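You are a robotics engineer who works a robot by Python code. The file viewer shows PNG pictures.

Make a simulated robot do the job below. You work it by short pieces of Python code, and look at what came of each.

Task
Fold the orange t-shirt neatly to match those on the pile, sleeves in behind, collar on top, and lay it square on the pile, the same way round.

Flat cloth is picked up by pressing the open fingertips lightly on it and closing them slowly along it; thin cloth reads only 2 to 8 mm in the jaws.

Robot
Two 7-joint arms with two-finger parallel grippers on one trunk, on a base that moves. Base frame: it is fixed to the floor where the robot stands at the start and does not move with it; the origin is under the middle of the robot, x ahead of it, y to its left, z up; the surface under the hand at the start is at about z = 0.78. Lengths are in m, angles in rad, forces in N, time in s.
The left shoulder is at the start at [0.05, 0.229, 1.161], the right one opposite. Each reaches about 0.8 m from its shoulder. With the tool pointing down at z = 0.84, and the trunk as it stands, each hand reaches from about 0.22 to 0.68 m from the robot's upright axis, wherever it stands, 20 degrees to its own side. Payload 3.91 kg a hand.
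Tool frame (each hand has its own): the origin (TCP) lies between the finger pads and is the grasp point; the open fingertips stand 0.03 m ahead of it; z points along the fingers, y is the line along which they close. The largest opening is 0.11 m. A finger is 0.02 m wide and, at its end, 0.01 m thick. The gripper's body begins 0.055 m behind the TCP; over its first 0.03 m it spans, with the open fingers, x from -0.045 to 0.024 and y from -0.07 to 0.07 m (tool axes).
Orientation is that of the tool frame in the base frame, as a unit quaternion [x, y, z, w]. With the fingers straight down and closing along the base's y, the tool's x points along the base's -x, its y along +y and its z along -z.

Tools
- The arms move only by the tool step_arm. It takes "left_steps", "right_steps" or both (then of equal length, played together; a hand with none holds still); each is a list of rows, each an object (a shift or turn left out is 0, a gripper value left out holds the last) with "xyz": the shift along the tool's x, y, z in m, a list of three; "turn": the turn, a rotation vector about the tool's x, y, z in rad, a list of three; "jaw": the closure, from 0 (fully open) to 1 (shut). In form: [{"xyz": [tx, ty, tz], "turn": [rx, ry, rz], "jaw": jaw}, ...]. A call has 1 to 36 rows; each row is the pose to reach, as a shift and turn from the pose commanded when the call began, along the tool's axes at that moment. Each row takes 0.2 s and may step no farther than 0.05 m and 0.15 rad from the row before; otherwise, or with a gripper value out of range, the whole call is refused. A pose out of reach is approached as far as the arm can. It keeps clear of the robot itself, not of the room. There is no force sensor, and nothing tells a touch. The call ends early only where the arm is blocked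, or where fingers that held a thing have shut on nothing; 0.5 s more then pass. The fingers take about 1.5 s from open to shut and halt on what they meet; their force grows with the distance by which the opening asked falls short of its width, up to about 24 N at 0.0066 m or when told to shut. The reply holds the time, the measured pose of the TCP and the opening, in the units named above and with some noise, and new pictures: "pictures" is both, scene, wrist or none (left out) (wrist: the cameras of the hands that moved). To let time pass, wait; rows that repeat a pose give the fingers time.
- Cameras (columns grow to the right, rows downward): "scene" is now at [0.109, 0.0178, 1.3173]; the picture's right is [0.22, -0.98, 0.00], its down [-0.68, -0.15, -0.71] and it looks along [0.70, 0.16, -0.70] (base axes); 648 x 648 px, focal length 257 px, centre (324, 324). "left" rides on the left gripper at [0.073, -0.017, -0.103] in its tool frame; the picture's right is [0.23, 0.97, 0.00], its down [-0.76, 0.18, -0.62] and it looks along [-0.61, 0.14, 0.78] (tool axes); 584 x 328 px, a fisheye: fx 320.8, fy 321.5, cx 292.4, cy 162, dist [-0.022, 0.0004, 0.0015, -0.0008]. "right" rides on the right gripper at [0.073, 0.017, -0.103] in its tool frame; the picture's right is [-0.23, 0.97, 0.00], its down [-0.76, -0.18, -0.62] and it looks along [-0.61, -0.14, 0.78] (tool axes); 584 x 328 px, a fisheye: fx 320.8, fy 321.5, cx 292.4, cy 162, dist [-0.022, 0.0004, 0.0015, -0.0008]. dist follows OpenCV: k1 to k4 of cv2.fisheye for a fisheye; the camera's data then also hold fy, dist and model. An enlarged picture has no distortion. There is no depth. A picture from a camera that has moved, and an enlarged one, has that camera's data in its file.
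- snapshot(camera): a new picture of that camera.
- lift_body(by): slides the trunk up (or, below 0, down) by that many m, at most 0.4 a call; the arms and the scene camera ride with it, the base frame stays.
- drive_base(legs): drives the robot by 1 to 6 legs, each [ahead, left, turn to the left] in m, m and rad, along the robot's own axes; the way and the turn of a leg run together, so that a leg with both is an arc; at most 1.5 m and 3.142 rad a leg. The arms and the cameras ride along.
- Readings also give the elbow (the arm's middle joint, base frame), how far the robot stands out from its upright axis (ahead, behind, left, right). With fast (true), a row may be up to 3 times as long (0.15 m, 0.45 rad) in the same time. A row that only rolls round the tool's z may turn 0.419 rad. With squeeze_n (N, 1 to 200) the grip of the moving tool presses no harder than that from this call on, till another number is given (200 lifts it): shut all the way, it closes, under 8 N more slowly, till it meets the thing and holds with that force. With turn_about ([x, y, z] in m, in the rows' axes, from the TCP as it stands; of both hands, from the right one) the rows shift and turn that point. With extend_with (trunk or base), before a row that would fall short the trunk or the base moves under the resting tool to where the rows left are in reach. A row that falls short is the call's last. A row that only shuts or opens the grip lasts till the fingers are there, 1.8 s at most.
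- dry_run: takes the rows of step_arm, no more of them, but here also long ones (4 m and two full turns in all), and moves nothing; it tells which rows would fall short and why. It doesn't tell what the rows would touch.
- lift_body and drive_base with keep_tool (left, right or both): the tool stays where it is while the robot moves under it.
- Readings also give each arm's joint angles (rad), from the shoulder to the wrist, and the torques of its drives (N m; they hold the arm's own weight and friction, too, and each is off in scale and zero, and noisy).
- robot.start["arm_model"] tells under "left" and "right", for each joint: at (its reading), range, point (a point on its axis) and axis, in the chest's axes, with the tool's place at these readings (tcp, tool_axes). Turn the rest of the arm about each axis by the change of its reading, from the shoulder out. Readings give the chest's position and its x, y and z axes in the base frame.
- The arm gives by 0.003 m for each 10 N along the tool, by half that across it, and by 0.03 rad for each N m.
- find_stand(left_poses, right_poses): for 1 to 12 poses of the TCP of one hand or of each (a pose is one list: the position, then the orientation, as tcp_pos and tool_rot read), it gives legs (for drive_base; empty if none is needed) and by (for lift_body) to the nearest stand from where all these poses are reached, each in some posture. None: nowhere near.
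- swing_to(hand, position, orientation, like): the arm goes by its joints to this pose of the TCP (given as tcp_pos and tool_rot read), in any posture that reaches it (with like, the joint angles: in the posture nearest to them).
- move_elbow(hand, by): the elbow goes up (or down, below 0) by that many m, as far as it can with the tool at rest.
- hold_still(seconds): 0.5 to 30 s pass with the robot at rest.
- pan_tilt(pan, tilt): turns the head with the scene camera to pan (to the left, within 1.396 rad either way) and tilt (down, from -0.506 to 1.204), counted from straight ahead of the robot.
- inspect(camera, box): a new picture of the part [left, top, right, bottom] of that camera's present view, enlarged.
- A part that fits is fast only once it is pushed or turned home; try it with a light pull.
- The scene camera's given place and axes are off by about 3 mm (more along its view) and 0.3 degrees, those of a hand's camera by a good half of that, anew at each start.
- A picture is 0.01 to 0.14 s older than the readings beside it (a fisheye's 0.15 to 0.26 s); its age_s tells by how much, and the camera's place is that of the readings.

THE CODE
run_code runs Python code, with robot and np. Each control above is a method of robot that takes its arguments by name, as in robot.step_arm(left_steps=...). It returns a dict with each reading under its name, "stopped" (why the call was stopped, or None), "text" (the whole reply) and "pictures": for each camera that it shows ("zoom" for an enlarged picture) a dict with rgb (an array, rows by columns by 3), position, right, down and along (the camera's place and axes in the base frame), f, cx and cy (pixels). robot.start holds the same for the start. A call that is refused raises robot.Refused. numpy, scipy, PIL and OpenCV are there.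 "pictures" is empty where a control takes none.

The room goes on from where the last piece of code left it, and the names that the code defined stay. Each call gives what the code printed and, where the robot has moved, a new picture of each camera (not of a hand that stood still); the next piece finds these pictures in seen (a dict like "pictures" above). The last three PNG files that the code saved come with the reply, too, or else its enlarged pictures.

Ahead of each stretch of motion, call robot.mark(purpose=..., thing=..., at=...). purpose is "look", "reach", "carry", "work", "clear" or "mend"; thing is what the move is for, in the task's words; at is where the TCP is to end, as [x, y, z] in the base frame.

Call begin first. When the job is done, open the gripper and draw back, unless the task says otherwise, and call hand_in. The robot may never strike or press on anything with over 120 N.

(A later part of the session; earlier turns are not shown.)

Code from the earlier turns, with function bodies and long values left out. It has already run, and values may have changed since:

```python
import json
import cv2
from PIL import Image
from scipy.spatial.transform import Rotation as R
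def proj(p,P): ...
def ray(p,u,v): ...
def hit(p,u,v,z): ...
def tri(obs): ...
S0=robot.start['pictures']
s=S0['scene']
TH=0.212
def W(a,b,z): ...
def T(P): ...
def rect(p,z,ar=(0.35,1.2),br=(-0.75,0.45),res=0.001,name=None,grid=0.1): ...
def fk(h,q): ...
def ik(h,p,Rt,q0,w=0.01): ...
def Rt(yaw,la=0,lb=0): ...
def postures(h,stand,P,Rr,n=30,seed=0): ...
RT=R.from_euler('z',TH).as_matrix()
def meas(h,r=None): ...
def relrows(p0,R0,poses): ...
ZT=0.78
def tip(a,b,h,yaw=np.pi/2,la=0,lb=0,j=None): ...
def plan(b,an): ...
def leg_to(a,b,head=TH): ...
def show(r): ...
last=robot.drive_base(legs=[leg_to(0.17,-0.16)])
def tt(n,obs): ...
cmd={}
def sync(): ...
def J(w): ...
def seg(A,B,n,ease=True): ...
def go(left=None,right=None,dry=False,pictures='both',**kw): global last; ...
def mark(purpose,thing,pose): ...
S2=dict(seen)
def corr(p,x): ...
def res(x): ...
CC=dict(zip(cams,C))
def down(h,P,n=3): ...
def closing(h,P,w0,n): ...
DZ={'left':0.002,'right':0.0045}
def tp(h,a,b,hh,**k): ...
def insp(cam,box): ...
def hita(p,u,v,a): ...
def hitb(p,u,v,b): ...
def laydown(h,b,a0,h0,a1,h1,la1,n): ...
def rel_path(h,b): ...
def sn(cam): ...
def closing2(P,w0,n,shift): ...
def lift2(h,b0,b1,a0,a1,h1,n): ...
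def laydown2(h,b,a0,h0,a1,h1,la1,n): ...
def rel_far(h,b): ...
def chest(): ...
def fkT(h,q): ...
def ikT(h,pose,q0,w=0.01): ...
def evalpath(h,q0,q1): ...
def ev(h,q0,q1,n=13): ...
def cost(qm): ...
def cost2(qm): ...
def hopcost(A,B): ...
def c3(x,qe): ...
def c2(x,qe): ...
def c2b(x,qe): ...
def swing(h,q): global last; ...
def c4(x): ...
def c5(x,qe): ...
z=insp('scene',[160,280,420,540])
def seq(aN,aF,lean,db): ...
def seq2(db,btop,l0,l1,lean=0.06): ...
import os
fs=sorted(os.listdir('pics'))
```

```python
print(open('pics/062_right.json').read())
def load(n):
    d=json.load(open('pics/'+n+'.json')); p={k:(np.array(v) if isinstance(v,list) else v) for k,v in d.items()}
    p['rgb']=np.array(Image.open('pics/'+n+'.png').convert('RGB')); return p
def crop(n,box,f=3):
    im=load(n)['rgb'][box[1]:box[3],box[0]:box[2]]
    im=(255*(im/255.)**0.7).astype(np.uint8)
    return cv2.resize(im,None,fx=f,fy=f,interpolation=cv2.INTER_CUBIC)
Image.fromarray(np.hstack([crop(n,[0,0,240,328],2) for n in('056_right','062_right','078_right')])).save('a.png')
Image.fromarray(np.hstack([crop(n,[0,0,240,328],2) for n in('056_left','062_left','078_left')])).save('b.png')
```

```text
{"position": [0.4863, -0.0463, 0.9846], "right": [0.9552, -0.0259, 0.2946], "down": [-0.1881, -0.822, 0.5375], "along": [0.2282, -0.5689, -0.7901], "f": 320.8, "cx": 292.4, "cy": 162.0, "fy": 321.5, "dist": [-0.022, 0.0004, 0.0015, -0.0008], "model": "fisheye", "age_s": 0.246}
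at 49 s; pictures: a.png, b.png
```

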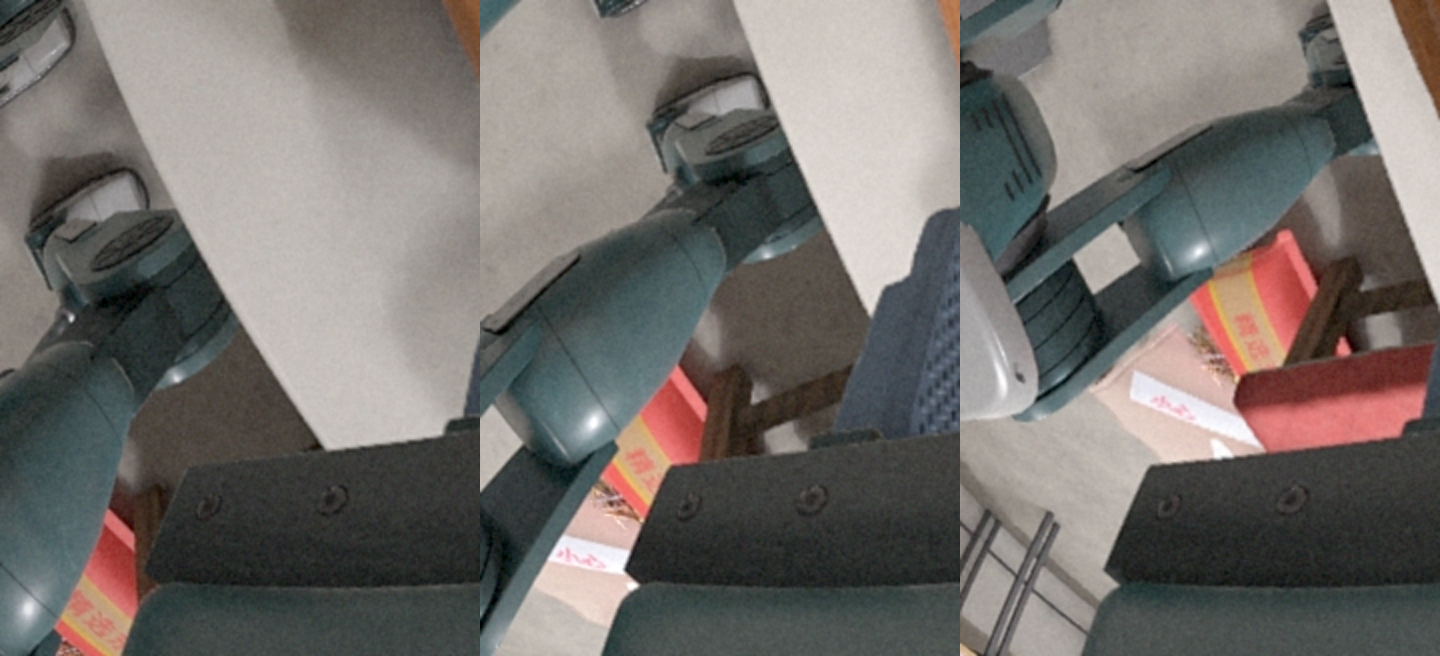

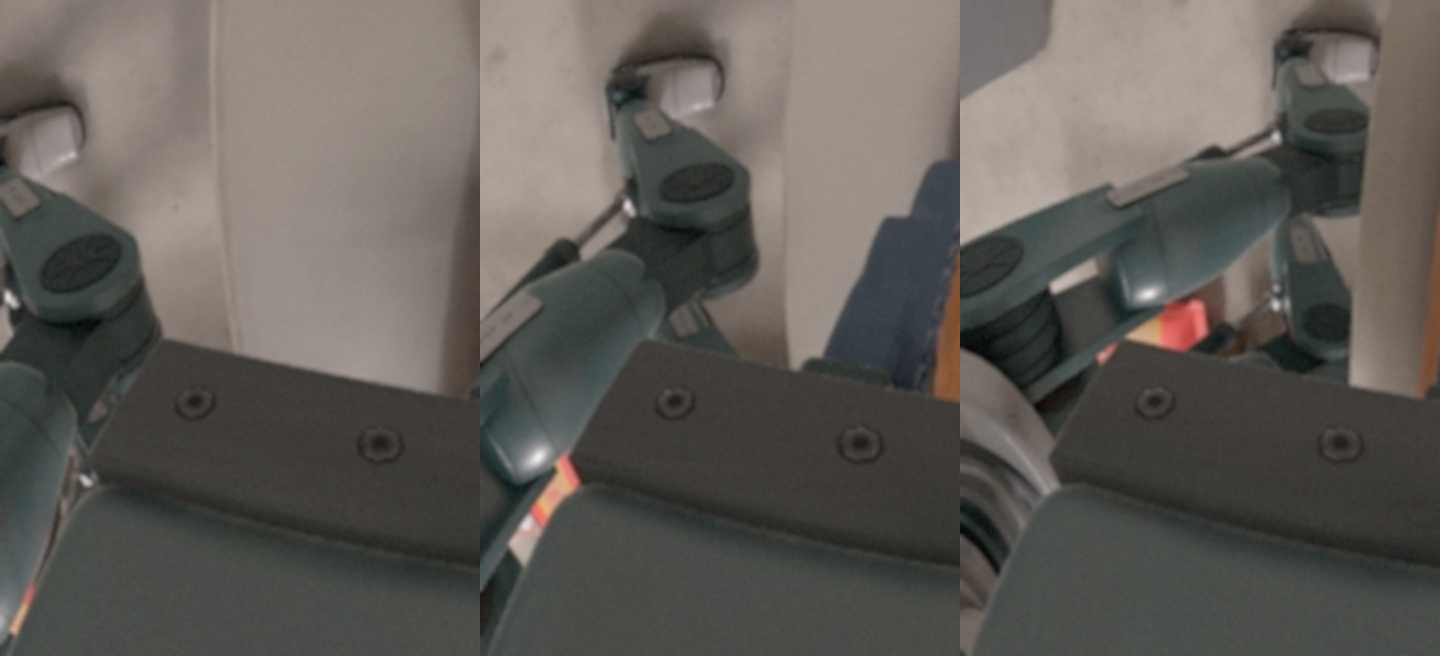

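```python
P56,P62,P78=[corr(load(n+'_right'),CC['right']) for n in('056','062','078')]
Q56,Q62,Q78=[corr(load(n+'_left'),CC['left']) for n in('056','062','078')]
tt('L knee hub',[(Q56,39,132),(Q62,108,91),(Q78,188,60)])
tt('R knee hub',[(P56,65,124),(P62,131,66),(Q78,184,162)])
print('L toe',T(hit(Q62,121,40,0.02)),T(hit(Q56,42,60,0.02)),'L heel',T(hit(Q62,64,45,0.02)))
print('R toe',T(hit(P62,142,45,0.02)),T(hit(P56,72,93,0.02)),'R heel',T(hit(P62,84,62,0.02)))
tt('bench leg foot',[(P62,128,183),(P78,194,129),(P56,76,245)])
print('leg foot z0',T(hit(P62,128,183,0)),T(hit(P78,194,129,0)))
for zz in(0.3,0.4,0.5): print('red corner',zz,T(hit(P78,140,188,zz)),T(hit(P78,235,172,zz)),T(hit(corr(s,CC['scene']),500,406,zz)),T(hit(corr(s,CC['scene']),563,555,zz)))
for zz in(0.0,0.1,0.2): print('red box',zz,T(hit(P78,164,115,zz)),T(hit(P78,195,175,zz)),T(hit(P78,117,148,zz)))
i1=rect(P78,0.0,ar=(-0.4,0.6),br=(-1.3,0.2),res=0.002,grid=0.1);i2=rect(P62,0.0,ar=(-0.4,0.6),br=(-1.3,0.2),res=0.002,grid=0.1)
Image.fromarray(np.vstack([i1,i2])).save('a.png')
print(robot.find_stand(left_poses=[list(RT@p[0])+list(R.from_matrix(RT@p[1]).as_quat()) for p in(tp('left',0.657,-0.3,0.29,yaw=0,lb=-0.4),tp('left',0.659,-0.526,0.062,yaw=0,lb=-0.6))],right_poses=[list(RT@p[0])+list(R.from_matrix(RT@p[1]).as_quat()) for p in(tp('right',0.515,-0.3,0.29,yaw=np.pi,lb=-0.4),tp('right',0.518,-0.526,0.062,yaw=np.pi,lb=-0.6))]))
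```

```text
L knee hub [0.3154, 0.0194, 0.4523] [[-1.1, 0.6], [0.1, 0.3], [0.9, -0.3]]
R knee hub [0.3281, -0.2439, 0.4822] [[-3.1, -0.9], [1.1, 1.7], [1.1, 0.1]]
L toe [ 0.269 -0.033  0.02 ] [ 0.28  -0.025  0.02 ] L heel [ 0.076 -0.04   0.02 ]
R toe [ 0.258 -0.28   0.02 ] [ 0.278 -0.289  0.02 ] R heel [ 0.065 -0.247  0.02 ]
bench leg foot [0.0422, -0.6498, 0.1153] [[1.1, -0.2], [0.9, -1.1], [-1.6, 2.1]]
leg foot z0 [-0.018 -0.715  0.   ] [-0.022 -0.714  0.   ]
red corner 0.3 [-0.178 -0.736  0.3  ] [ 0.199 -0.74   0.3  ] [ 0.662 -0.748  0.3  ] [ 0.188 -0.706  0.3  ]
red corner 0.4 [-0.087 -0.661  0.4  ] [ 0.241 -0.664  0.4  ] [ 0.608 -0.675  0.4  ] [ 0.181 -0.637  0.4  ]
red corner 0.5 [ 0.003 -0.585  0.5  ] [ 0.283 -0.587  0.5  ] [ 0.554 -0.602  0.5  ] [ 0.174 -0.568  0.5  ]
red box 0.0 [-0.123 -0.618  0.   ] [-0.118 -0.945  0.   ] [-0.441 -0.712  0.   ]
red box 0.1 [-0.063 -0.575  0.1  ] [-0.058 -0.871  0.1  ] [-0.351 -0.66   0.1  ]
red box 0.2 [-0.003 -0.531  0.2  ] [ 0.002 -0.797  0.2  ] [-0.261 -0.607  0.2  ]
{'stopped': None, 'text': 'legs: None\nby: None', 'legs': None, 'by': None, 'pictures': {}}
at 49 s; pictures: scene, a.png
```

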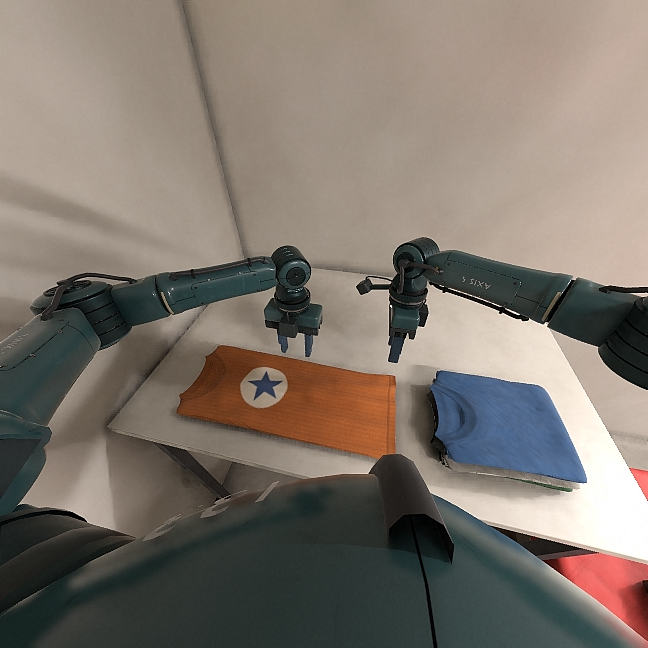

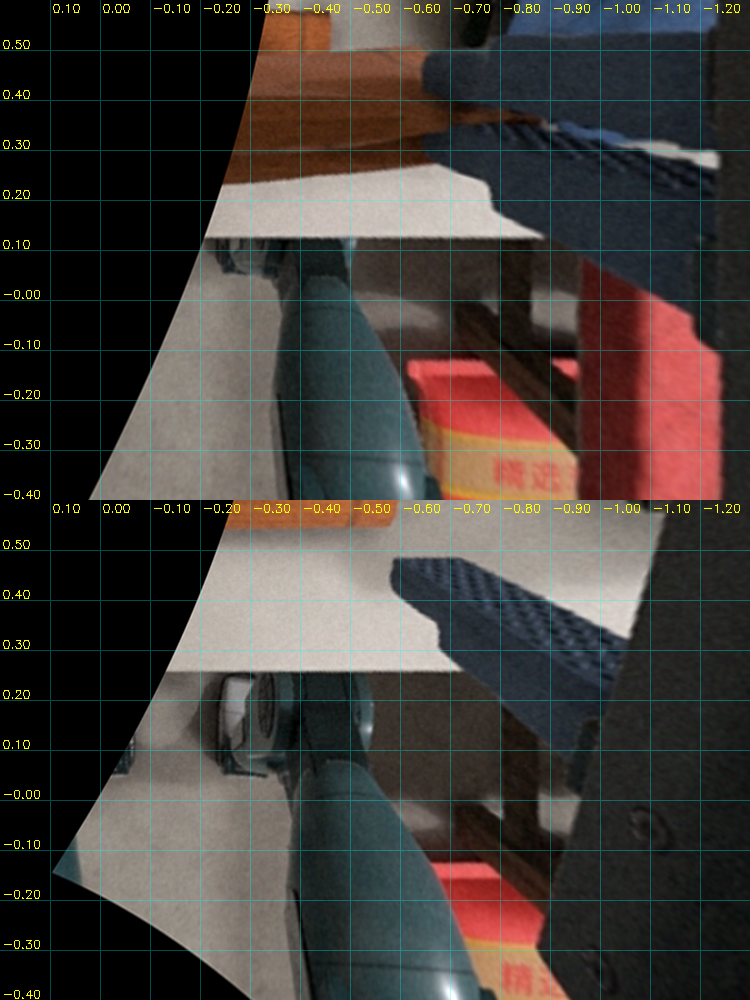

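```python
def stand_now():
    x,y,hh=last['robot x, y, heading']; t=T([x,y,0]); return (t[0],t[1],hh-TH)
def virt(pose,new):
    cur=stand_now(); Rz=R.from_euler('z',cur[2]-new[2]).as_matrix()
    return (Rz@(pose[0]-[new[0],new[1],0])+[cur[0],cur[1],0],Rz@pose[1],pose[2])
def seq3(new,l0,l1,lean=0.05,la0=0.0):
    out={}
    for h,a,yaw,la in(('left',0.644,0,lean),('right',0.503,np.pi,-lean)):
        k=dict(yaw=yaw,la=la); k2=dict(yaw=yaw,la=la+la0)
        out[h]=[tp(h,a,0.002,0.05,**k),tp(h,a,0.002,0.0,**k),tp(h,a,0.002,0.26,**k)]+[virt(p,new) for p in(tp(h,a+0.012,-0.27,0.31,lb=l0,**k2),
          tp(h,a+0.012,-0.31,0.275,lb=l0,**k2),tp(h,a+0.015,-0.526,0.065,lb=l1,**k2),tp(h,a+0.015,-0.56,0.085,lb=l1+0.15,**k2),tp(h,a+0.015,-0.56,0.15,lb=l1+0.35,**k2))]
    return out
def dry(sq):
    t=robot.dry_run(**{h+'_steps':relrows(cmd[h][0],cmd[h][1],sq[h]) for h in sq})['text']
    return ' | '.join(x.replace(' hand would fall short','').replace('(1 is at the shoulder)','')[:85] for x in t.split('\n'))
for new in((0.2,-0.36,-0.3),(0.22,-0.36,-0.35),(0.2,-0.36,-0.45),(0.22,-0.33,-0.5),(0.22,-0.33,-0.65),(0.22,-0.40,-0.25),(0.2,-0.40,-0.35),(0.24,-0.36,-0.35),(0.24,-0.36,-0.5),(0.24,-0.30,-0.6)):
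    for l0,l1 in((-0.3,-0.45),(-0.4,-0.6)):
        print(new,l0,l1,dry(seq3(new,l0,l1)))
```

```text
(0.2, -0.36, -0.3) -0.3 -0.45 every row is in reach
(0.2, -0.36, -0.3) -0.4 -0.6 left: row 6, 7 (row 6: joint 2 at its end ; short by 0.022 m and 0.017 rad; no clear 
(0.22, -0.36, -0.35) -0.3 -0.45 every row is in reach
(0.22, -0.36, -0.35) -0.4 -0.6 every row is in reach
(0.2, -0.36, -0.45) -0.3 -0.45 every row is in reach
(0.2, -0.36, -0.45) -0.4 -0.6 every row is in reach
(0.22, -0.33, -0.5) -0.3 -0.45 every row is in reach
(0.22, -0.33, -0.5) -0.4 -0.6 every row is in reach
(0.22, -0.33, -0.65) -0.3 -0.45 every row is in reach
(0.22, -0.33, -0.65) -0.4 -0.6 every row is in reach
(0.22, -0.4, -0.25) -0.3 -0.45 every row is in reach
(0.22, -0.4, -0.25) -0.4 -0.6 every row is in reach
(0.2, -0.4, -0.35) -0.3 -0.45 every row is in reach
(0.2, -0.4, -0.35) -0.4 -0.6 every row is in reach
(0.24, -0.36, -0.35) -0.3 -0.45 every row is in reach
(0.24, -0.36, -0.35) -0.4 -0.6 every row is in reach
(0.24, -0.36, -0.5) -0.3 -0.45 right: row 5, 6 (row 5: the arm would meet the robot's body; short by 0.052 m and 0.0
(0.24, -0.36, -0.5) -0.4 -0.6 right: row 4 (row 4: the arm would meet the robot's body; short by 0.007 m and 0.035 
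(0.24, -0.3, -0.6) -0.3 -0.45 every row is in reach
(0.24, -0.3, -0.6) -0.4 -0.6 every row is in reach
at 49 s; pictures: scene
```

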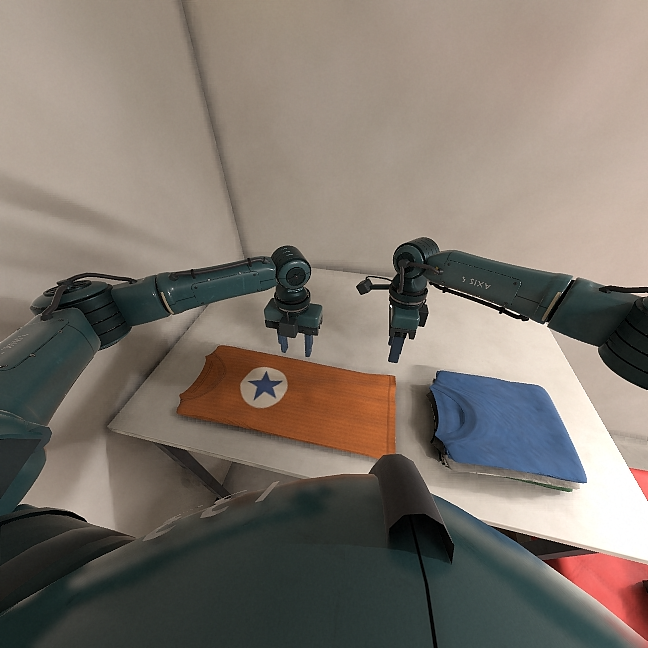

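```python
for new in((0.21,-0.33,-0.55),(0.21,-0.30,-0.65),(0.22,-0.28,-0.75),(0.21,-0.32,-0.65)):
    for l0,l1 in((-0.3,-0.6),(-0.4,-0.75)):
        print(new,l0,l1,dry(seq3(new,l0,l1)))
BM=0.002
Lh=tp('left',0.643,BM,0.04,yaw=0,la=0.04,j=J(0.06)); Rh=tp('right',0.503,BM,0.04,yaw=np.pi,la=-0.04,j=J(0.06))
def curve(A,B,C,n):
    out=seg(A,B,n)
    res_=[]
    for i,(p,Q,j) in enumerate(out):
        t=(i+1)/n; t=0.5*t+0.5*(3*t*t-2*t**3)
        res_.append(((1-t)**2*A[0]+2*t*(1-t)*np.array(C)+t*t*B[0],Q,j))
    return res_
Rp=curve(cmd['right'],Rh,[0.50,-0.13,0.92],14); Lp=seg(cmd['left'],Lh,14)
mark('reach','orange t-shirt, both edges at the middle',tp('right',0.503,BM,0))
go(Lp,Rp)
```

```text
(0.21, -0.33, -0.55) -0.3 -0.6 every row is in reach
(0.21, -0.33, -0.55) -0.4 -0.75 left: row 6, 7 (row 6: joint 2, 6 at its end ; short by 0.005 m and 0.0 rad; the last
(0.21, -0.3, -0.65) -0.3 -0.6 every row is in reach
(0.21, -0.3, -0.65) -0.4 -0.75 left: row 6, 7 (row 6: joint 6 at its end ; short by 0.009 m and 0.017 rad; another p
(0.22, -0.28, -0.75) -0.3 -0.6 every row is in reach
(0.22, -0.28, -0.75) -0.4 -0.75 every row is in reach
(0.21, -0.32, -0.65) -0.3 -0.6 every row is in reach
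(0.21, -0.32, -0.65) -0.4 -0.75 every row is in reach
stopped: None clock 52.1
left tip [0.6436, 0.0016, 0.8218] z [-0.035 -0.004 -0.999] x [ 0.999 -0.002 -0.035] w 0.0592 elbow [0.466 0.237 1.064]
    q [1.175, 0.641, -1.398, 1.62, 1.283, -1.536, -2.176] tq [10.7, 1.82, 5.65, 0.82, -0.02, -0.11, 0.11]
right tip [0.5036, 0.0024, 0.8247] z [ 0.037  0.004 -0.999] x [-0.999  0.004 -0.037] w 0.0584 elbow [ 0.51  -0.294  1.102]
    q [1.382, -0.253, -1.777, 1.408, -1.766, 1.386, -1.442] tq [10.69, -2.02, 5.25, 0.98, -0.1, -0.11, 0.16]
base [ 0.174 -0.158] 0.206 chest z 1.1615
at 52 s; pictures: scene, right, left
```

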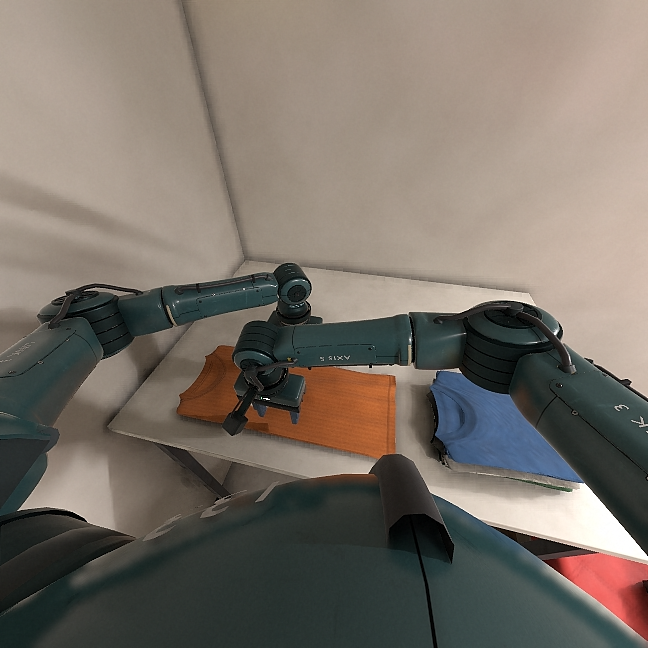

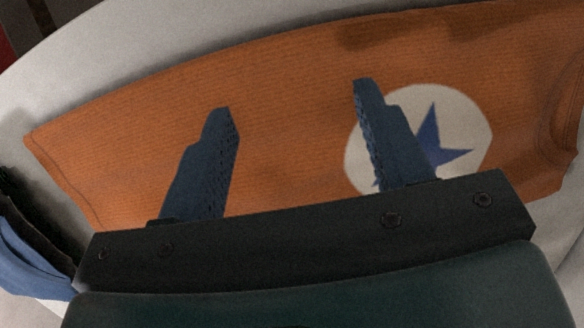

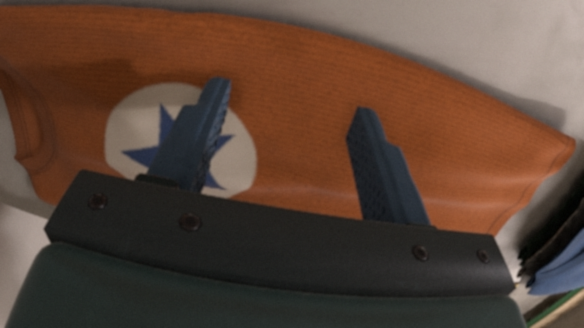

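```python
pl,pr=sn('left'),sn('right')
print(T(hit(pl,121,152,0.801)),T(hit(pr,474,150,0.801)))
tt('starTop',[(pl,121,152),(pr,474,150)])
tt('starTop',[(z,218,256),(pr,474,150)])
i1=rect(pl,0.793,ar=(0.55,0.72),br=(-0.28,0.3),res=0.0006,grid=0.025)
i2=rect(pr,0.793,ar=(0.43,0.6),br=(-0.28,0.3),res=0.0006,grid=0.025)
Image.fromarray(np.vstack([i1,i2])).save('a.png')
```

```text
[0.573 0.106 0.801] [0.572 0.114 0.801]
starTop [0.5709, 0.1103, 0.8007] [[-4.3, 0.9], [-4.4, -0.7]]
starTop [0.5711, 0.1093, 0.8025] [[-3.9, -0.1], [-4.7, 1.4]]
at 52 s; pictures: a.png
```

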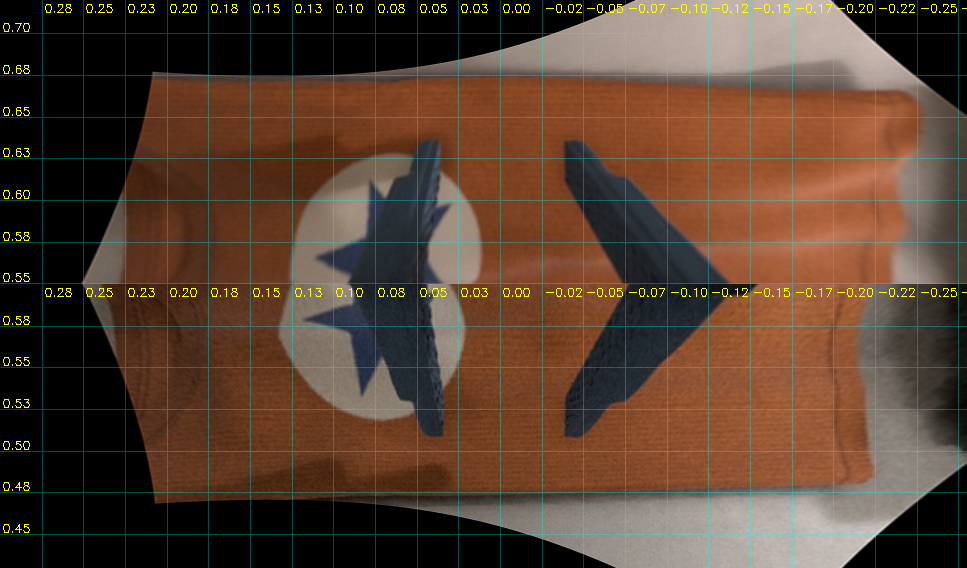

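```python
zf=insp('scene',[220,350,328,458])
im=zf['rgb'].copy()
p,Q=meas('right')
for sy in(-1,1):
    for sx in(-1,1):
        for w in(0.0292,0.0392):
            u,v=proj(zf,RT@(p+Q@[0.01*sx,sy*w,0.03])); cv2.circle(im,(int(round(u)),int(round(v))),2,(0,255,0),-1)
Image.fromarray(im).save('a.png')
print([f for f in os.listdir('pics') if 'zoom' in f and f.endswith('png')][-10:])
im=z['rgb'].copy(); p=np.array([0.6455,0.0032,0.8534])
for sy in(-1,1):
    for sx in(-1,1):
        for w in(0.023,0.033):
            u,v=proj(z,RT@(p+[0.01*sx,sy*w,0])); cv2.circle(im,(int(round(u)),int(round(v))),1,(0,255,0),-1)
Image.fromarray(cv2.resize(im[60:260,250:450],None,fx=3,fy=3,interpolation=cv2.INTER_CUBIC)).save('b.png')
```

```text
['105_zoom.png', '048_zoom.png', '046_zoom.png', '006_zoom.png', '088_zoom.png', '082_zoom.png', '003_zoom.png', '002_zoom.png', '054_zoom.png', '085_zoom.png']
at 52 s; pictures: a.png, b.png
```

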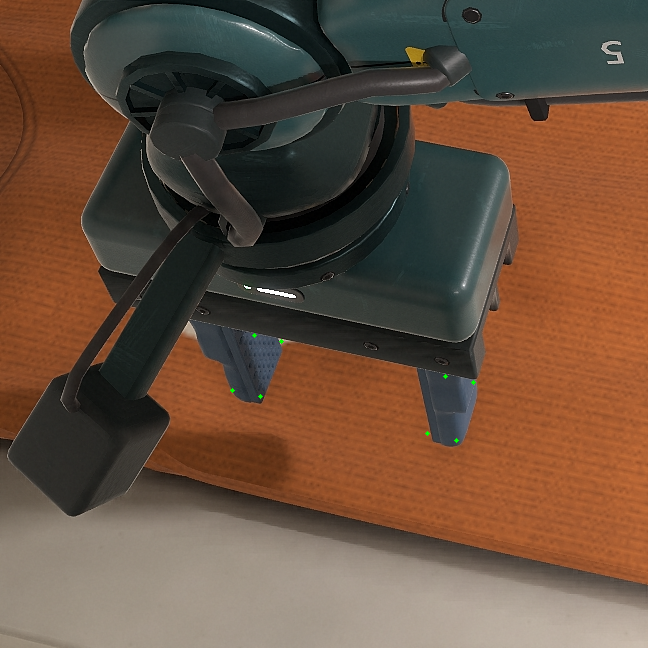

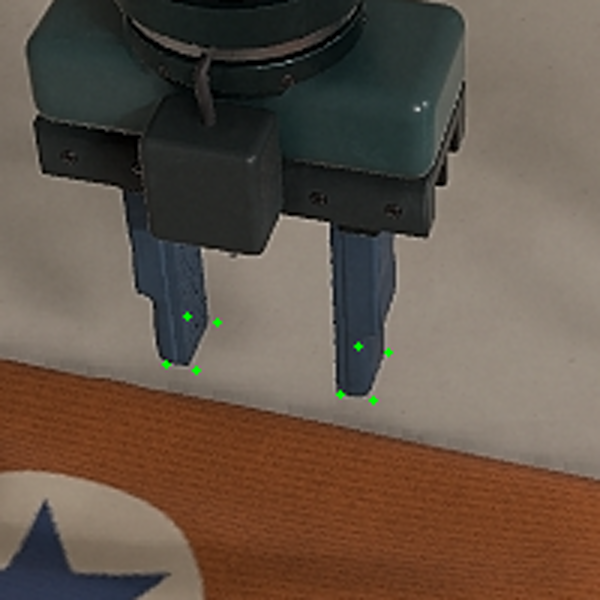

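```python
BL,BR=0.001,0.006
L=tp('left',0.643,BL,0.001,yaw=0,la=0.04,j=J(0.06)); Rr=tp('right',0.503,BR,0.002,yaw=np.pi,la=-0.04,j=J(0.06))
go(down('left',L),down('right',Rr))
```

```text
stopped: None clock 53.5
left tip [0.6434, 0.001, 0.785] z [-0.032 -0.003 -0.999] x [ 0.999 -0.002 -0.032] w 0.0592 elbow [0.463 0.232 1.048]
    q [1.115, 0.62, -1.422, 1.566, 1.232, -1.466, -2.197] tq [9.3, 1.64, 4.12, -0.07, -0.09, 0.07, 0.05]
right tip [0.5035, 0.006, 0.7878] z [ 0.039  0.008 -0.999] x [-0.999  0.006 -0.039] w 0.0584 elbow [ 0.503 -0.286  1.083]
    q [1.318, -0.278, -1.838, 1.335, -1.808, 1.326, -1.463] tq [10.11, -3.31, 4.66, 0.84, 0.01, -0.04, 0.16]
base [ 0.174 -0.158] 0.206 chest z 1.1616
at 54 s; pictures: scene, right, left
```

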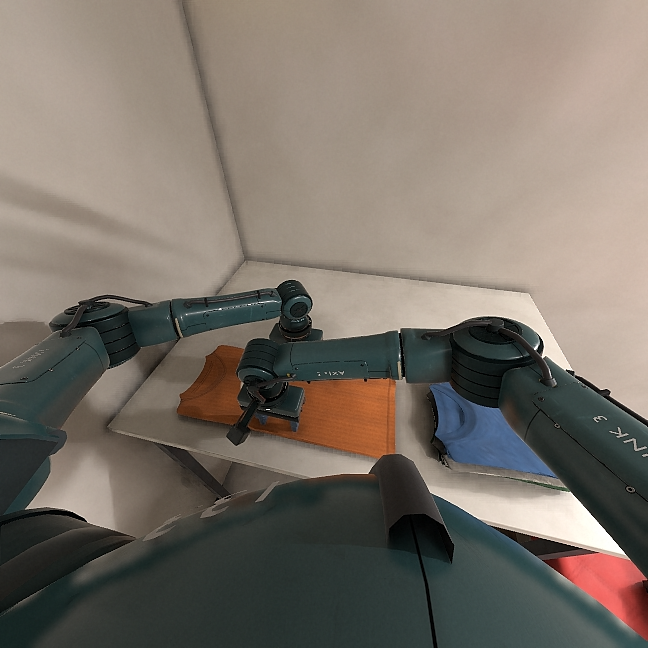

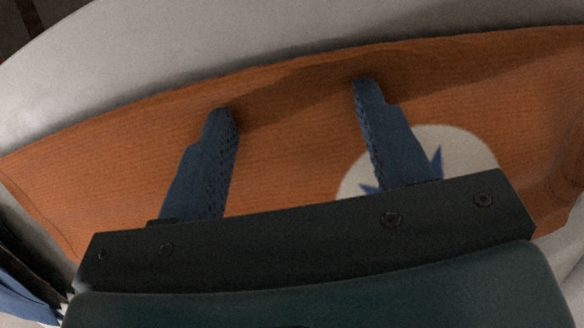

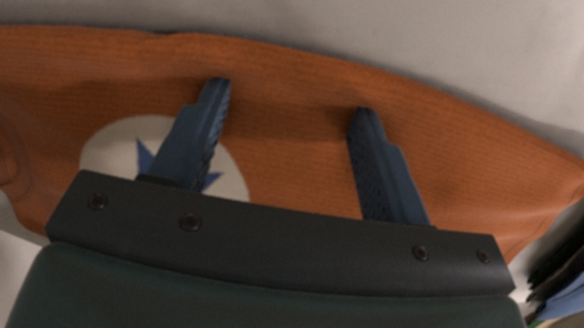

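```python
L=tp('left',0.643,BL,0.0006,yaw=0,la=0.04); Rr=tp('right',0.503,BR,0.0009,yaw=np.pi,la=-0.04)
mark('work','orange t-shirt, pinch the cross fold line',L)
go(closing('left',L,0.06,10),closing('right',Rr,0.06,10))
robot.inspect(camera='right',box=[180,0,400,200]);robot.inspect(camera='left',box=[180,0,400,200]);robot.inspect(camera='scene',box=[170,290,410,500]);
```

```text
stopped: None clock 62.3
left tip [0.644, -0.0007, 0.786] z [-0.033 -0.005 -0.999] x [ 0.999 -0.002 -0.033] w 0.0088 elbow [0.463 0.231 1.048]
    q [1.117, 0.616, -1.421, 1.564, 1.234, -1.468, -2.199] tq [8.77, 2.86, 3.38, 0.14, -0.15, -0.2, 0.1]
right tip [0.5037, 0.0066, 0.7875] z [ 0.043  0.007 -0.999] x [-0.999 -0.    -0.043] w 0.008 elbow [ 0.503 -0.285  1.083]
    q [1.319, -0.281, -1.84, 1.335, -1.812, 1.325, -1.466] tq [9.75, -2.68, 4.1, 0.77, 0.07, 0.1, 0.12]
base [ 0.174 -0.158] 0.206 chest z 1.1615
at 62 s; pictures: scene, right, left, 166_zoom.png, 167_zoom.png, 168_zoom.png
```

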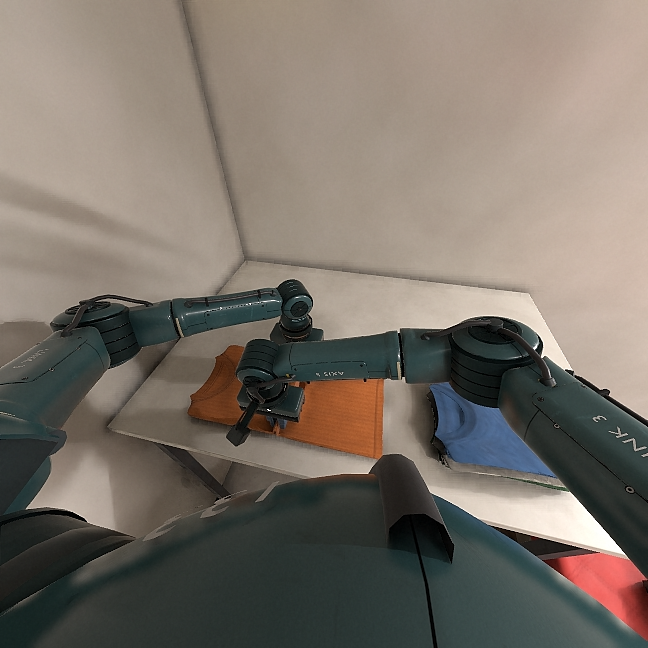

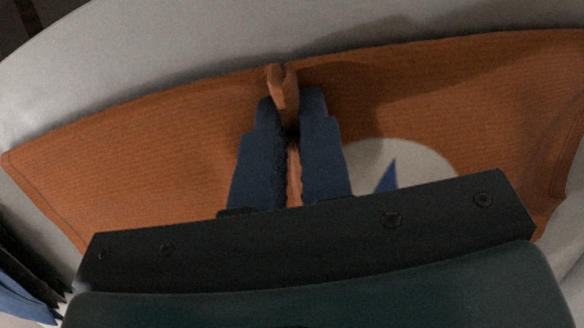

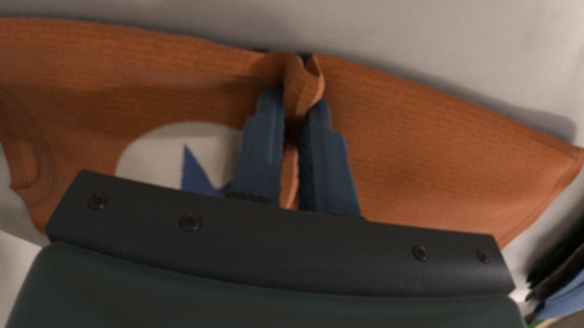

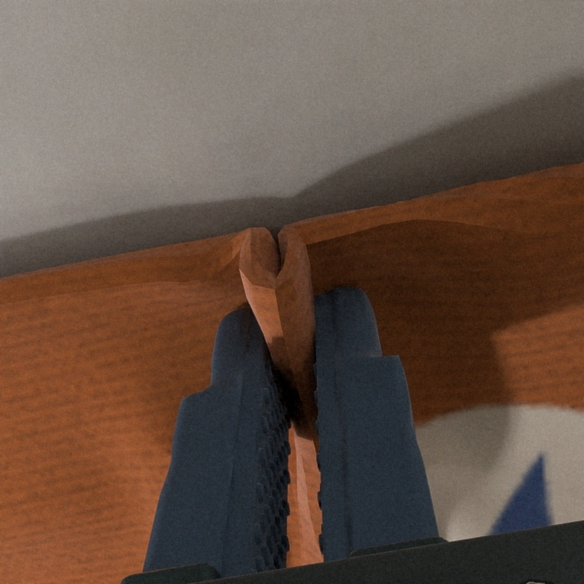

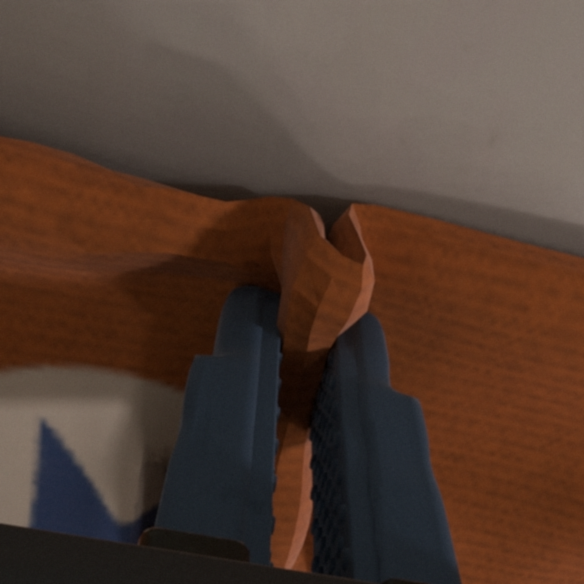

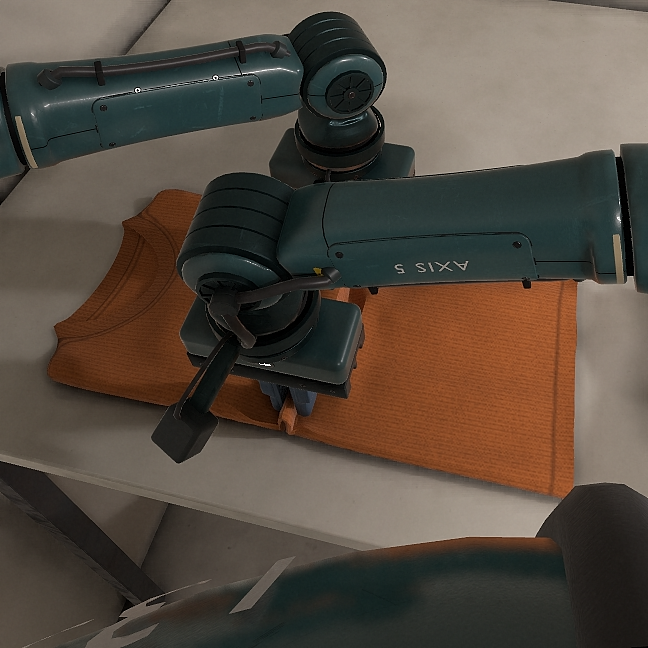

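```python
def bar(a,b,hh,psi=0,lb=0,j=1,half=0.0705):
    out={}; Rz=R.from_euler('z',psi).as_matrix()
    for h,s_,yaw,la in(('left',1,0,0.04),('right',-1,np.pi,-0.04)):
        Q=Rz@R.from_rotvec([-lb,0,0]).as_matrix()@Rt(yaw,la,0)
        t=np.array([a,b,ZT+DZ[h]+hh])+Rz@[s_*half,-s_*0.0025,0]
        out[h]=(t-0.03*Q[:,2],Q,j)
    return out
def seqs(bars): return {h:[b[h] for b in bars] for h in('left','right')}
new=(0.21,-0.32,-0.65)
for bb,l0 in((-0.26,0),(-0.26,-0.15),(-0.24,-0.15),(-0.22,-0.2)):
    bs=[bar(0.573,0.0035,0.27),bar(0.585,bb,0.31,lb=l0)]
    sq=seqs(bs)
    for h in sq:
        for f in(0.33,0.66,1):
            cur=np.array(stand_now()); sq[h].append(virt(bs[1][h],cur+(np.array(new)-cur)*f))
        sq[h]+=[virt(b[h],new) for b in(bar(0.585,-0.31,0.275,lb=-0.25),bar(0.588,-0.523,0.065,lb=-0.7),bar(0.588,-0.56,0.085,lb=-0.55),bar(0.588,-0.56,0.15,lb=-0.35))]
    print(bb,l0,dry(sq))
B=bar(0.573,0.0035,0.275)
mark('work','orange t-shirt, fold it across the middle',B['right'])
go(seg(cmd['left'],B['left'],20),seg(cmd['right'],B['right'],20))
```

```text
-0.26 0 right: row 5 (row 5: the arm would meet the robot's body; short by 0.035 m and 0.052 
-0.26 -0.15 every row is in reach
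-0.24 -0.15 right: row 5 (row 5: the arm would meet the robot's body; short by 0.021 m and 0.035 
-0.22 -0.2 right: row 5 (row 5: the arm would meet the robot's body; short by 0.031 m and 0.052 
stopped: None clock 66.8
left tip [0.6436, 0.0009, 1.0569] z [-0.034 -0.002 -0.999] x [ 0.999 -0.002 -0.034] w 0.0084 elbow [0.479 0.239 1.212]
    q [1.754, 0.646, -1.463, 1.627, 1.765, -1.796, -2.124] tq [11.06, 0.24, 5.81, -1.51, 0.01, -0.12, 0.08]
right tip [0.5036, 0.0053, 1.0601] z [ 0.041  0.006 -0.999] x [-0.999 -0.002 -0.041] w 0.008 elbow [ 0.507 -0.293  1.237]
    q [1.815, -0.251, -1.417, 1.398, -1.393, 1.696, -1.473] tq [10.34, 1.72, 5.19, -1.19, -0.11, -0.1, 0.15]
base [ 0.174 -0.158] 0.206 chest z 1.1624
at 67 s; pictures: scene, right, left
```

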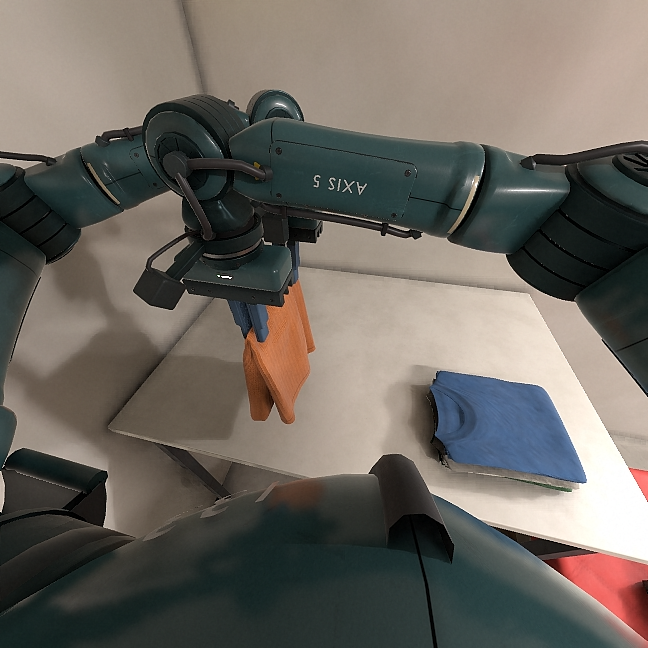

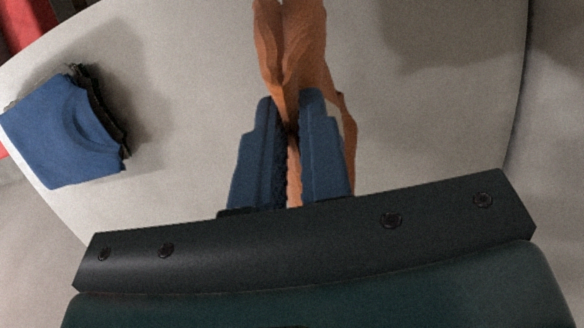

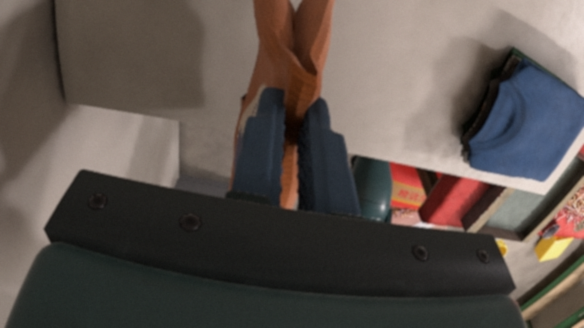

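```python
zh=insp('scene',[200,280,360,440]); zr=insp('right',[210,0,410,200]); zl=insp('left',[190,0,390,200])
```

```text
at 68 s; pictures: 177_zoom.png, 178_zoom.png, 179_zoom.png
```

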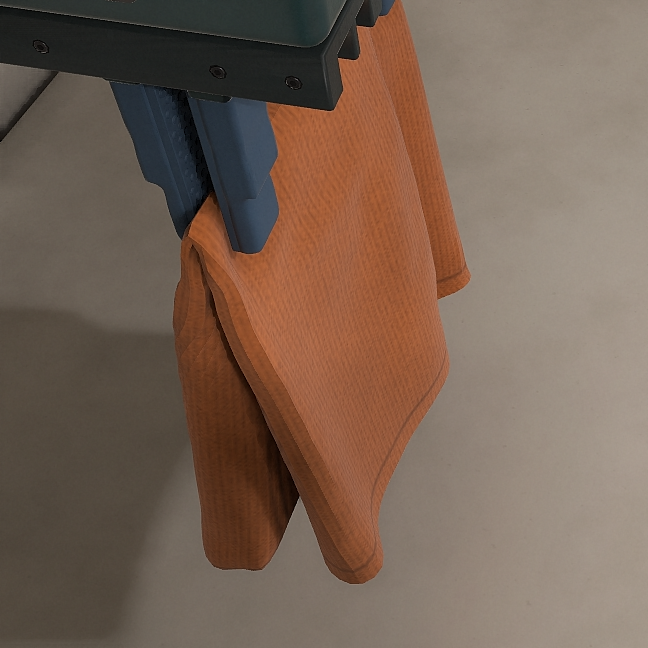

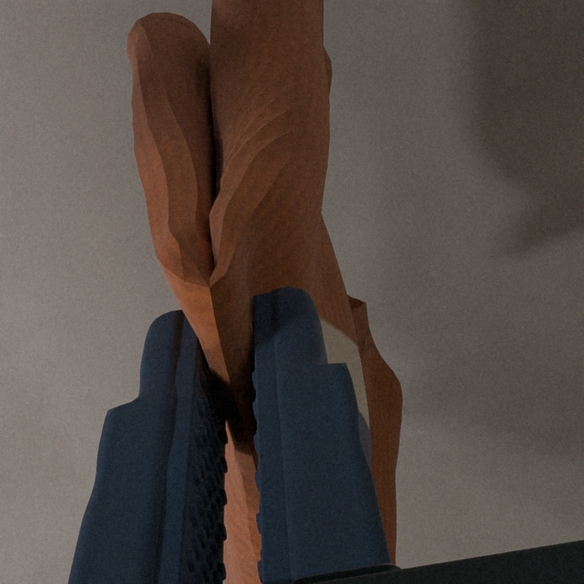

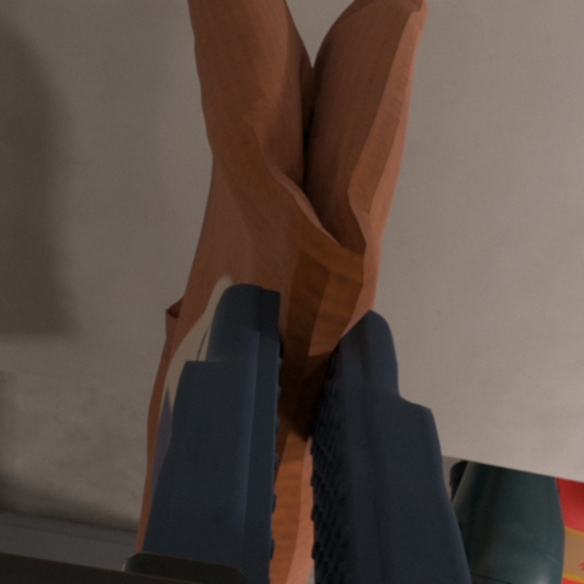

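```python
for n,(u,v) in dict(hemN=(355,583),hemMid=(448,375),hemF=(468,285),shN=(232,568)).items():
    print(n,[T(hit(zh,u,v,zz)) for zz in(0.83,0.85,0.87)])
tt('hemN',[(zh,355,583),(zr,165,13)])
tt('hemF',[(zh,468,285),(zl,424,6)])
tt('collar tip',[(zr,362,298),(sn('right'),332,102)])
pr,pl=sn('right'),sn('left')
print('pile by right cam',T(hit(pr,128,157,0.829)),T(hit(pr,52,191,0.831)),T(hit(pr,-1+1,115,0.831)))
print('pile by left cam',T(hit(pl,499,81,0.829)),T(hit(pl,468,140,0.831)))
```

```text
hemN [array([ 0.487, -0.022,  0.83 ]), array([ 0.479, -0.027,  0.85 ]), array([ 0.47 , -0.032,  0.87 ])]
hemMid [array([ 0.612, -0.036,  0.83 ]), array([ 0.599, -0.04 ,  0.85 ]), array([ 0.585, -0.045,  0.87 ])]
hemF [array([ 0.678, -0.032,  0.83 ]), array([ 0.662, -0.036,  0.85 ]), array([ 0.646, -0.041,  0.87 ])]
shN [array([0.481, 0.038, 0.83 ]), array([0.473, 0.031, 0.85 ]), array([0.465, 0.024, 0.87 ])]
hemN [0.4895, -0.019, 0.8198] [[-2.6, 2.5], [-1.4, 4.5]]
hemF [0.6655, -0.0372, 0.847] [[3.2, -0.7], [-5.2, 0.8]]
collar tip [0.4245, 0.0208, 1.191] [[-448.0, 603.5], [1103.4, -1892.8]]
pile by right cam [ 0.656 -0.296  0.829] [ 0.687 -0.535  0.831] [ 0.494 -0.532  0.831]
pile by left cam [ 0.632 -0.301  0.829] [ 0.525 -0.304  0.831]
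at 68 s; pictures: none, as the robot has not moved
```

```python
def arc_stands(new,n=4):
    cur=stand_now(); lg=leg_to(new[0],new[1],TH+new[2]); out=[]
    for i in range(1,n+1):
        f=i/n; t=lg[2]*f; V=np.array([[np.sin(t),-(1-np.cos(t))],[1-np.cos(t),np.sin(t)]])/t
        d=V@(np.array(lg[:2])*f); c,s_=np.cos(cur[2]),np.sin(cur[2])
        out.append((cur[0]+c*d[0]-s_*d[1],cur[1]+s_*d[0]+c*d[1],cur[2]+t))
    return out
for new in((0.21,-0.32,-0.65),(0.20,-0.34,-0.55),(0.19,-0.35,-0.55),(0.19,-0.34,-0.65),(0.20,-0.36,-0.45)):
  print(np.round(arc_stands(new),3).tolist())
  for l0,l1 in((-0.15,-0.65),(-0.22,-0.7)):
    top=bar(0.585,-0.255,0.305,lb=l0); sq=seqs([top])
    for h in sq:
        sq[h]+=[virt(top[h],st) for st in arc_stands(new)]
        sq[h]+=[virt(b[h],new) for b in(bar(0.585,-0.31,0.25,lb=-0.3),bar(0.588,-0.525,0.065,lb=l1,psi=0.02),bar(0.588,-0.565,0.085,lb=l1+0.15),bar(0.588,-0.565,0.15,lb=l1+0.35))]
    print('   ',l0,l1,dry(sq))
```

```text
[[0.193, -0.196, -0.167], [0.205, -0.236, -0.328], [0.211, -0.278, -0.489], [0.21, -0.32, -0.65]]
    -0.15 -0.65 right: row 5 (row 5: the arm would meet the robot's body; short by 0.005 m and 0.017 
    -0.22 -0.7 every row is in reach
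[[0.19, -0.202, -0.142], [0.2, -0.247, -0.278], [0.203, -0.294, -0.414], [0.2, -0.34, -0.55]]
    -0.15 -0.65 every row is in reach
    -0.22 -0.7 every row is in reach
[[0.188, -0.205, -0.142], [0.195, -0.253, -0.278], [0.196, -0.302, -0.414], [0.19, -0.35, -0.55]]
    -0.15 -0.65 right: row 5 (row 5: the arm would meet the robot's body; short by 0.014 m and 0.017 
    -0.22 -0.7 every row is in reach
[[0.189, -0.202, -0.167], [0.197, -0.248, -0.328], [0.197, -0.294, -0.489], [0.19, -0.34, -0.65]]
    -0.15 -0.65 right: row 5 (row 5: joint 2 at its end ; short by 0.033 m and 0.052 rad; another pos
    -0.22 -0.7 right: row 5 (row 5: joint 2 at its end ; short by 0.018 m and 0.035 rad; another pos
[[0.189, -0.207, -0.117], [0.198, -0.258, -0.228], [0.202, -0.309, -0.339], [0.2, -0.36, -0.45]]
    -0.15 -0.65 every row is in reach
    -0.22 -0.7 every row is in reach
at 68 s; pictures: scene
```

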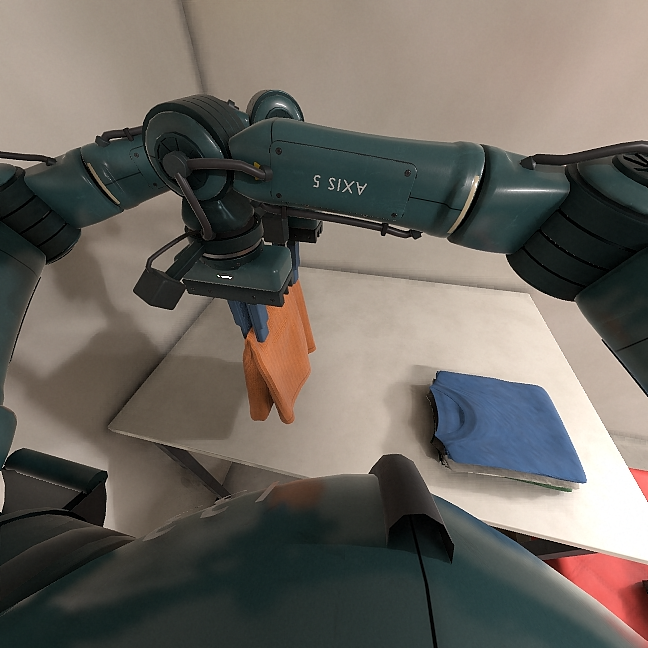

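```python
def barpath(keys,ns):
    # keys: rows of (a,b,h,psi,lb)
    out=[]
    for A,Bk,n in zip(keys[:-1],keys[1:],ns):
        for i in range(1,n+1):
            t=i/n; t=0.25*t+0.75*(3*t*t-2*t**3)
            out.append(bar(*(np.array(A)+(np.array(Bk)-np.array(A))*t)))
    return seqs(out)
sq=barpath([(0.573,0.0035,0.275,0,0),(0.585,-0.255,0.305,0.0,-0.22)],[18])
mark('carry','folded orange t-shirt, to the pile',bar(0.588,-0.525,0.065,lb=-0.65)['right'])
go(sq['left'],sq['right'])
```

```text
stopped: None clock 71.9
left tip [0.6556, -0.2569, 1.0875] z [-0.034  0.213 -0.976] x [ 0.999  0.009 -0.033] w 0.0084 elbow [ 0.489 -0.064  1.252]
    q [1.901, -0.377, -1.63, 0.606, 1.805, -1.918, -2.154] tq [12.34, 4.76, 2.51, -1.98, -0.13, -0.29, 0.12]
right tip [0.5152, -0.253, 1.089] z [ 0.038  0.22  -0.975] x [-0.999  0.01  -0.037] w 0.008 elbow [ 0.464 -0.579  1.194]
    q [1.67, 0.71, -1.164, 2.126, -1.26, 1.7, -1.656] tq [9.64, -0.65, 4.71, -1.75, 0.05, -0.19, 0.1]
base [ 0.174 -0.158] 0.206 chest z 1.1615
at 73 s; pictures: scene, right, left
```

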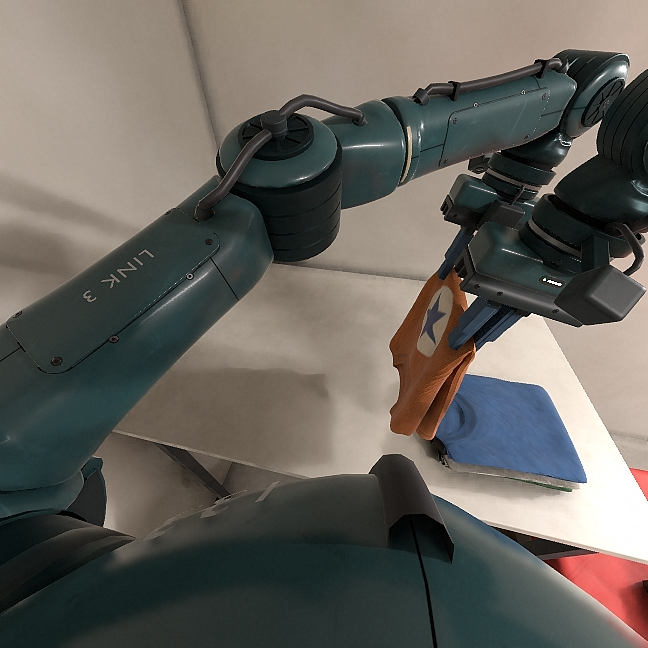

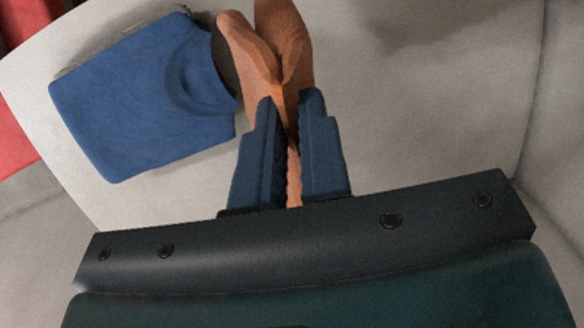

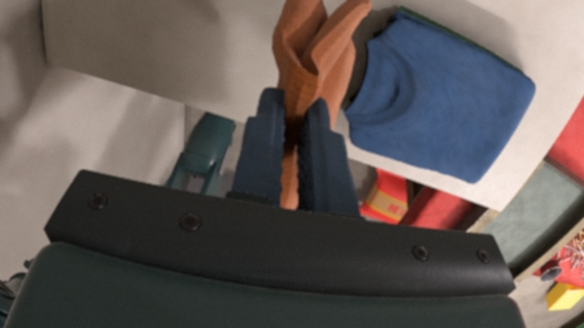

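```python
Sc=dict(last['pictures'])
new=(0.205,-0.34,-0.52)
last=robot.drive_base(legs=[leg_to(new[0],new[1],TH+new[2])],keep_tool='both')
show(last); print(last['text'][:300])
```

```text
stopped: None clock 77.1
left tip [0.654, -0.2544, 1.0874] z [-0.04   0.214 -0.976] x [ 0.999  0.016 -0.038] w 0.0084 elbow [ 0.616 -0.012  1.237]
    q [2.056, 1.065, -1.67, 1.998, 1.944, -1.986, -1.649] tq [7.98, -2.27, 4.8, -2.42, 0.07, -0.49, 0.03]
right tip [0.5134, -0.2511, 1.0891] z [ 0.04   0.222 -0.974] x [-0.999  0.007 -0.039] w 0.008 elbow [ 0.432 -0.583  1.234]
    q [1.813, -0.377, -1.274, 1.471, -1.361, 1.566, -1.749] tq [9.18, 1.48, 5.41, -1.04, -0.05, -0.35, 0.17]
base [ 0.197 -0.338] -0.306 chest z 1.1606
clock: 77.1
left_tcp_pos: [0.6954, -0.1171, 1.1167]
left_tool_rot: [0.988, 0.111, -0.031, -0.105]
left_grip_width: 0.0084
left_joint angles: [2.056, 1.065, -1.67, 1.998, 1.944, -1.986, -1.649]
left_joint torques: [7.98, -2.27, 4.8, -2.42, 0.07, -0.49, 0.03]
left_elbow: [0.6051, 0.1179, 1.2369]
right
at 78 s; pictures: scene
```

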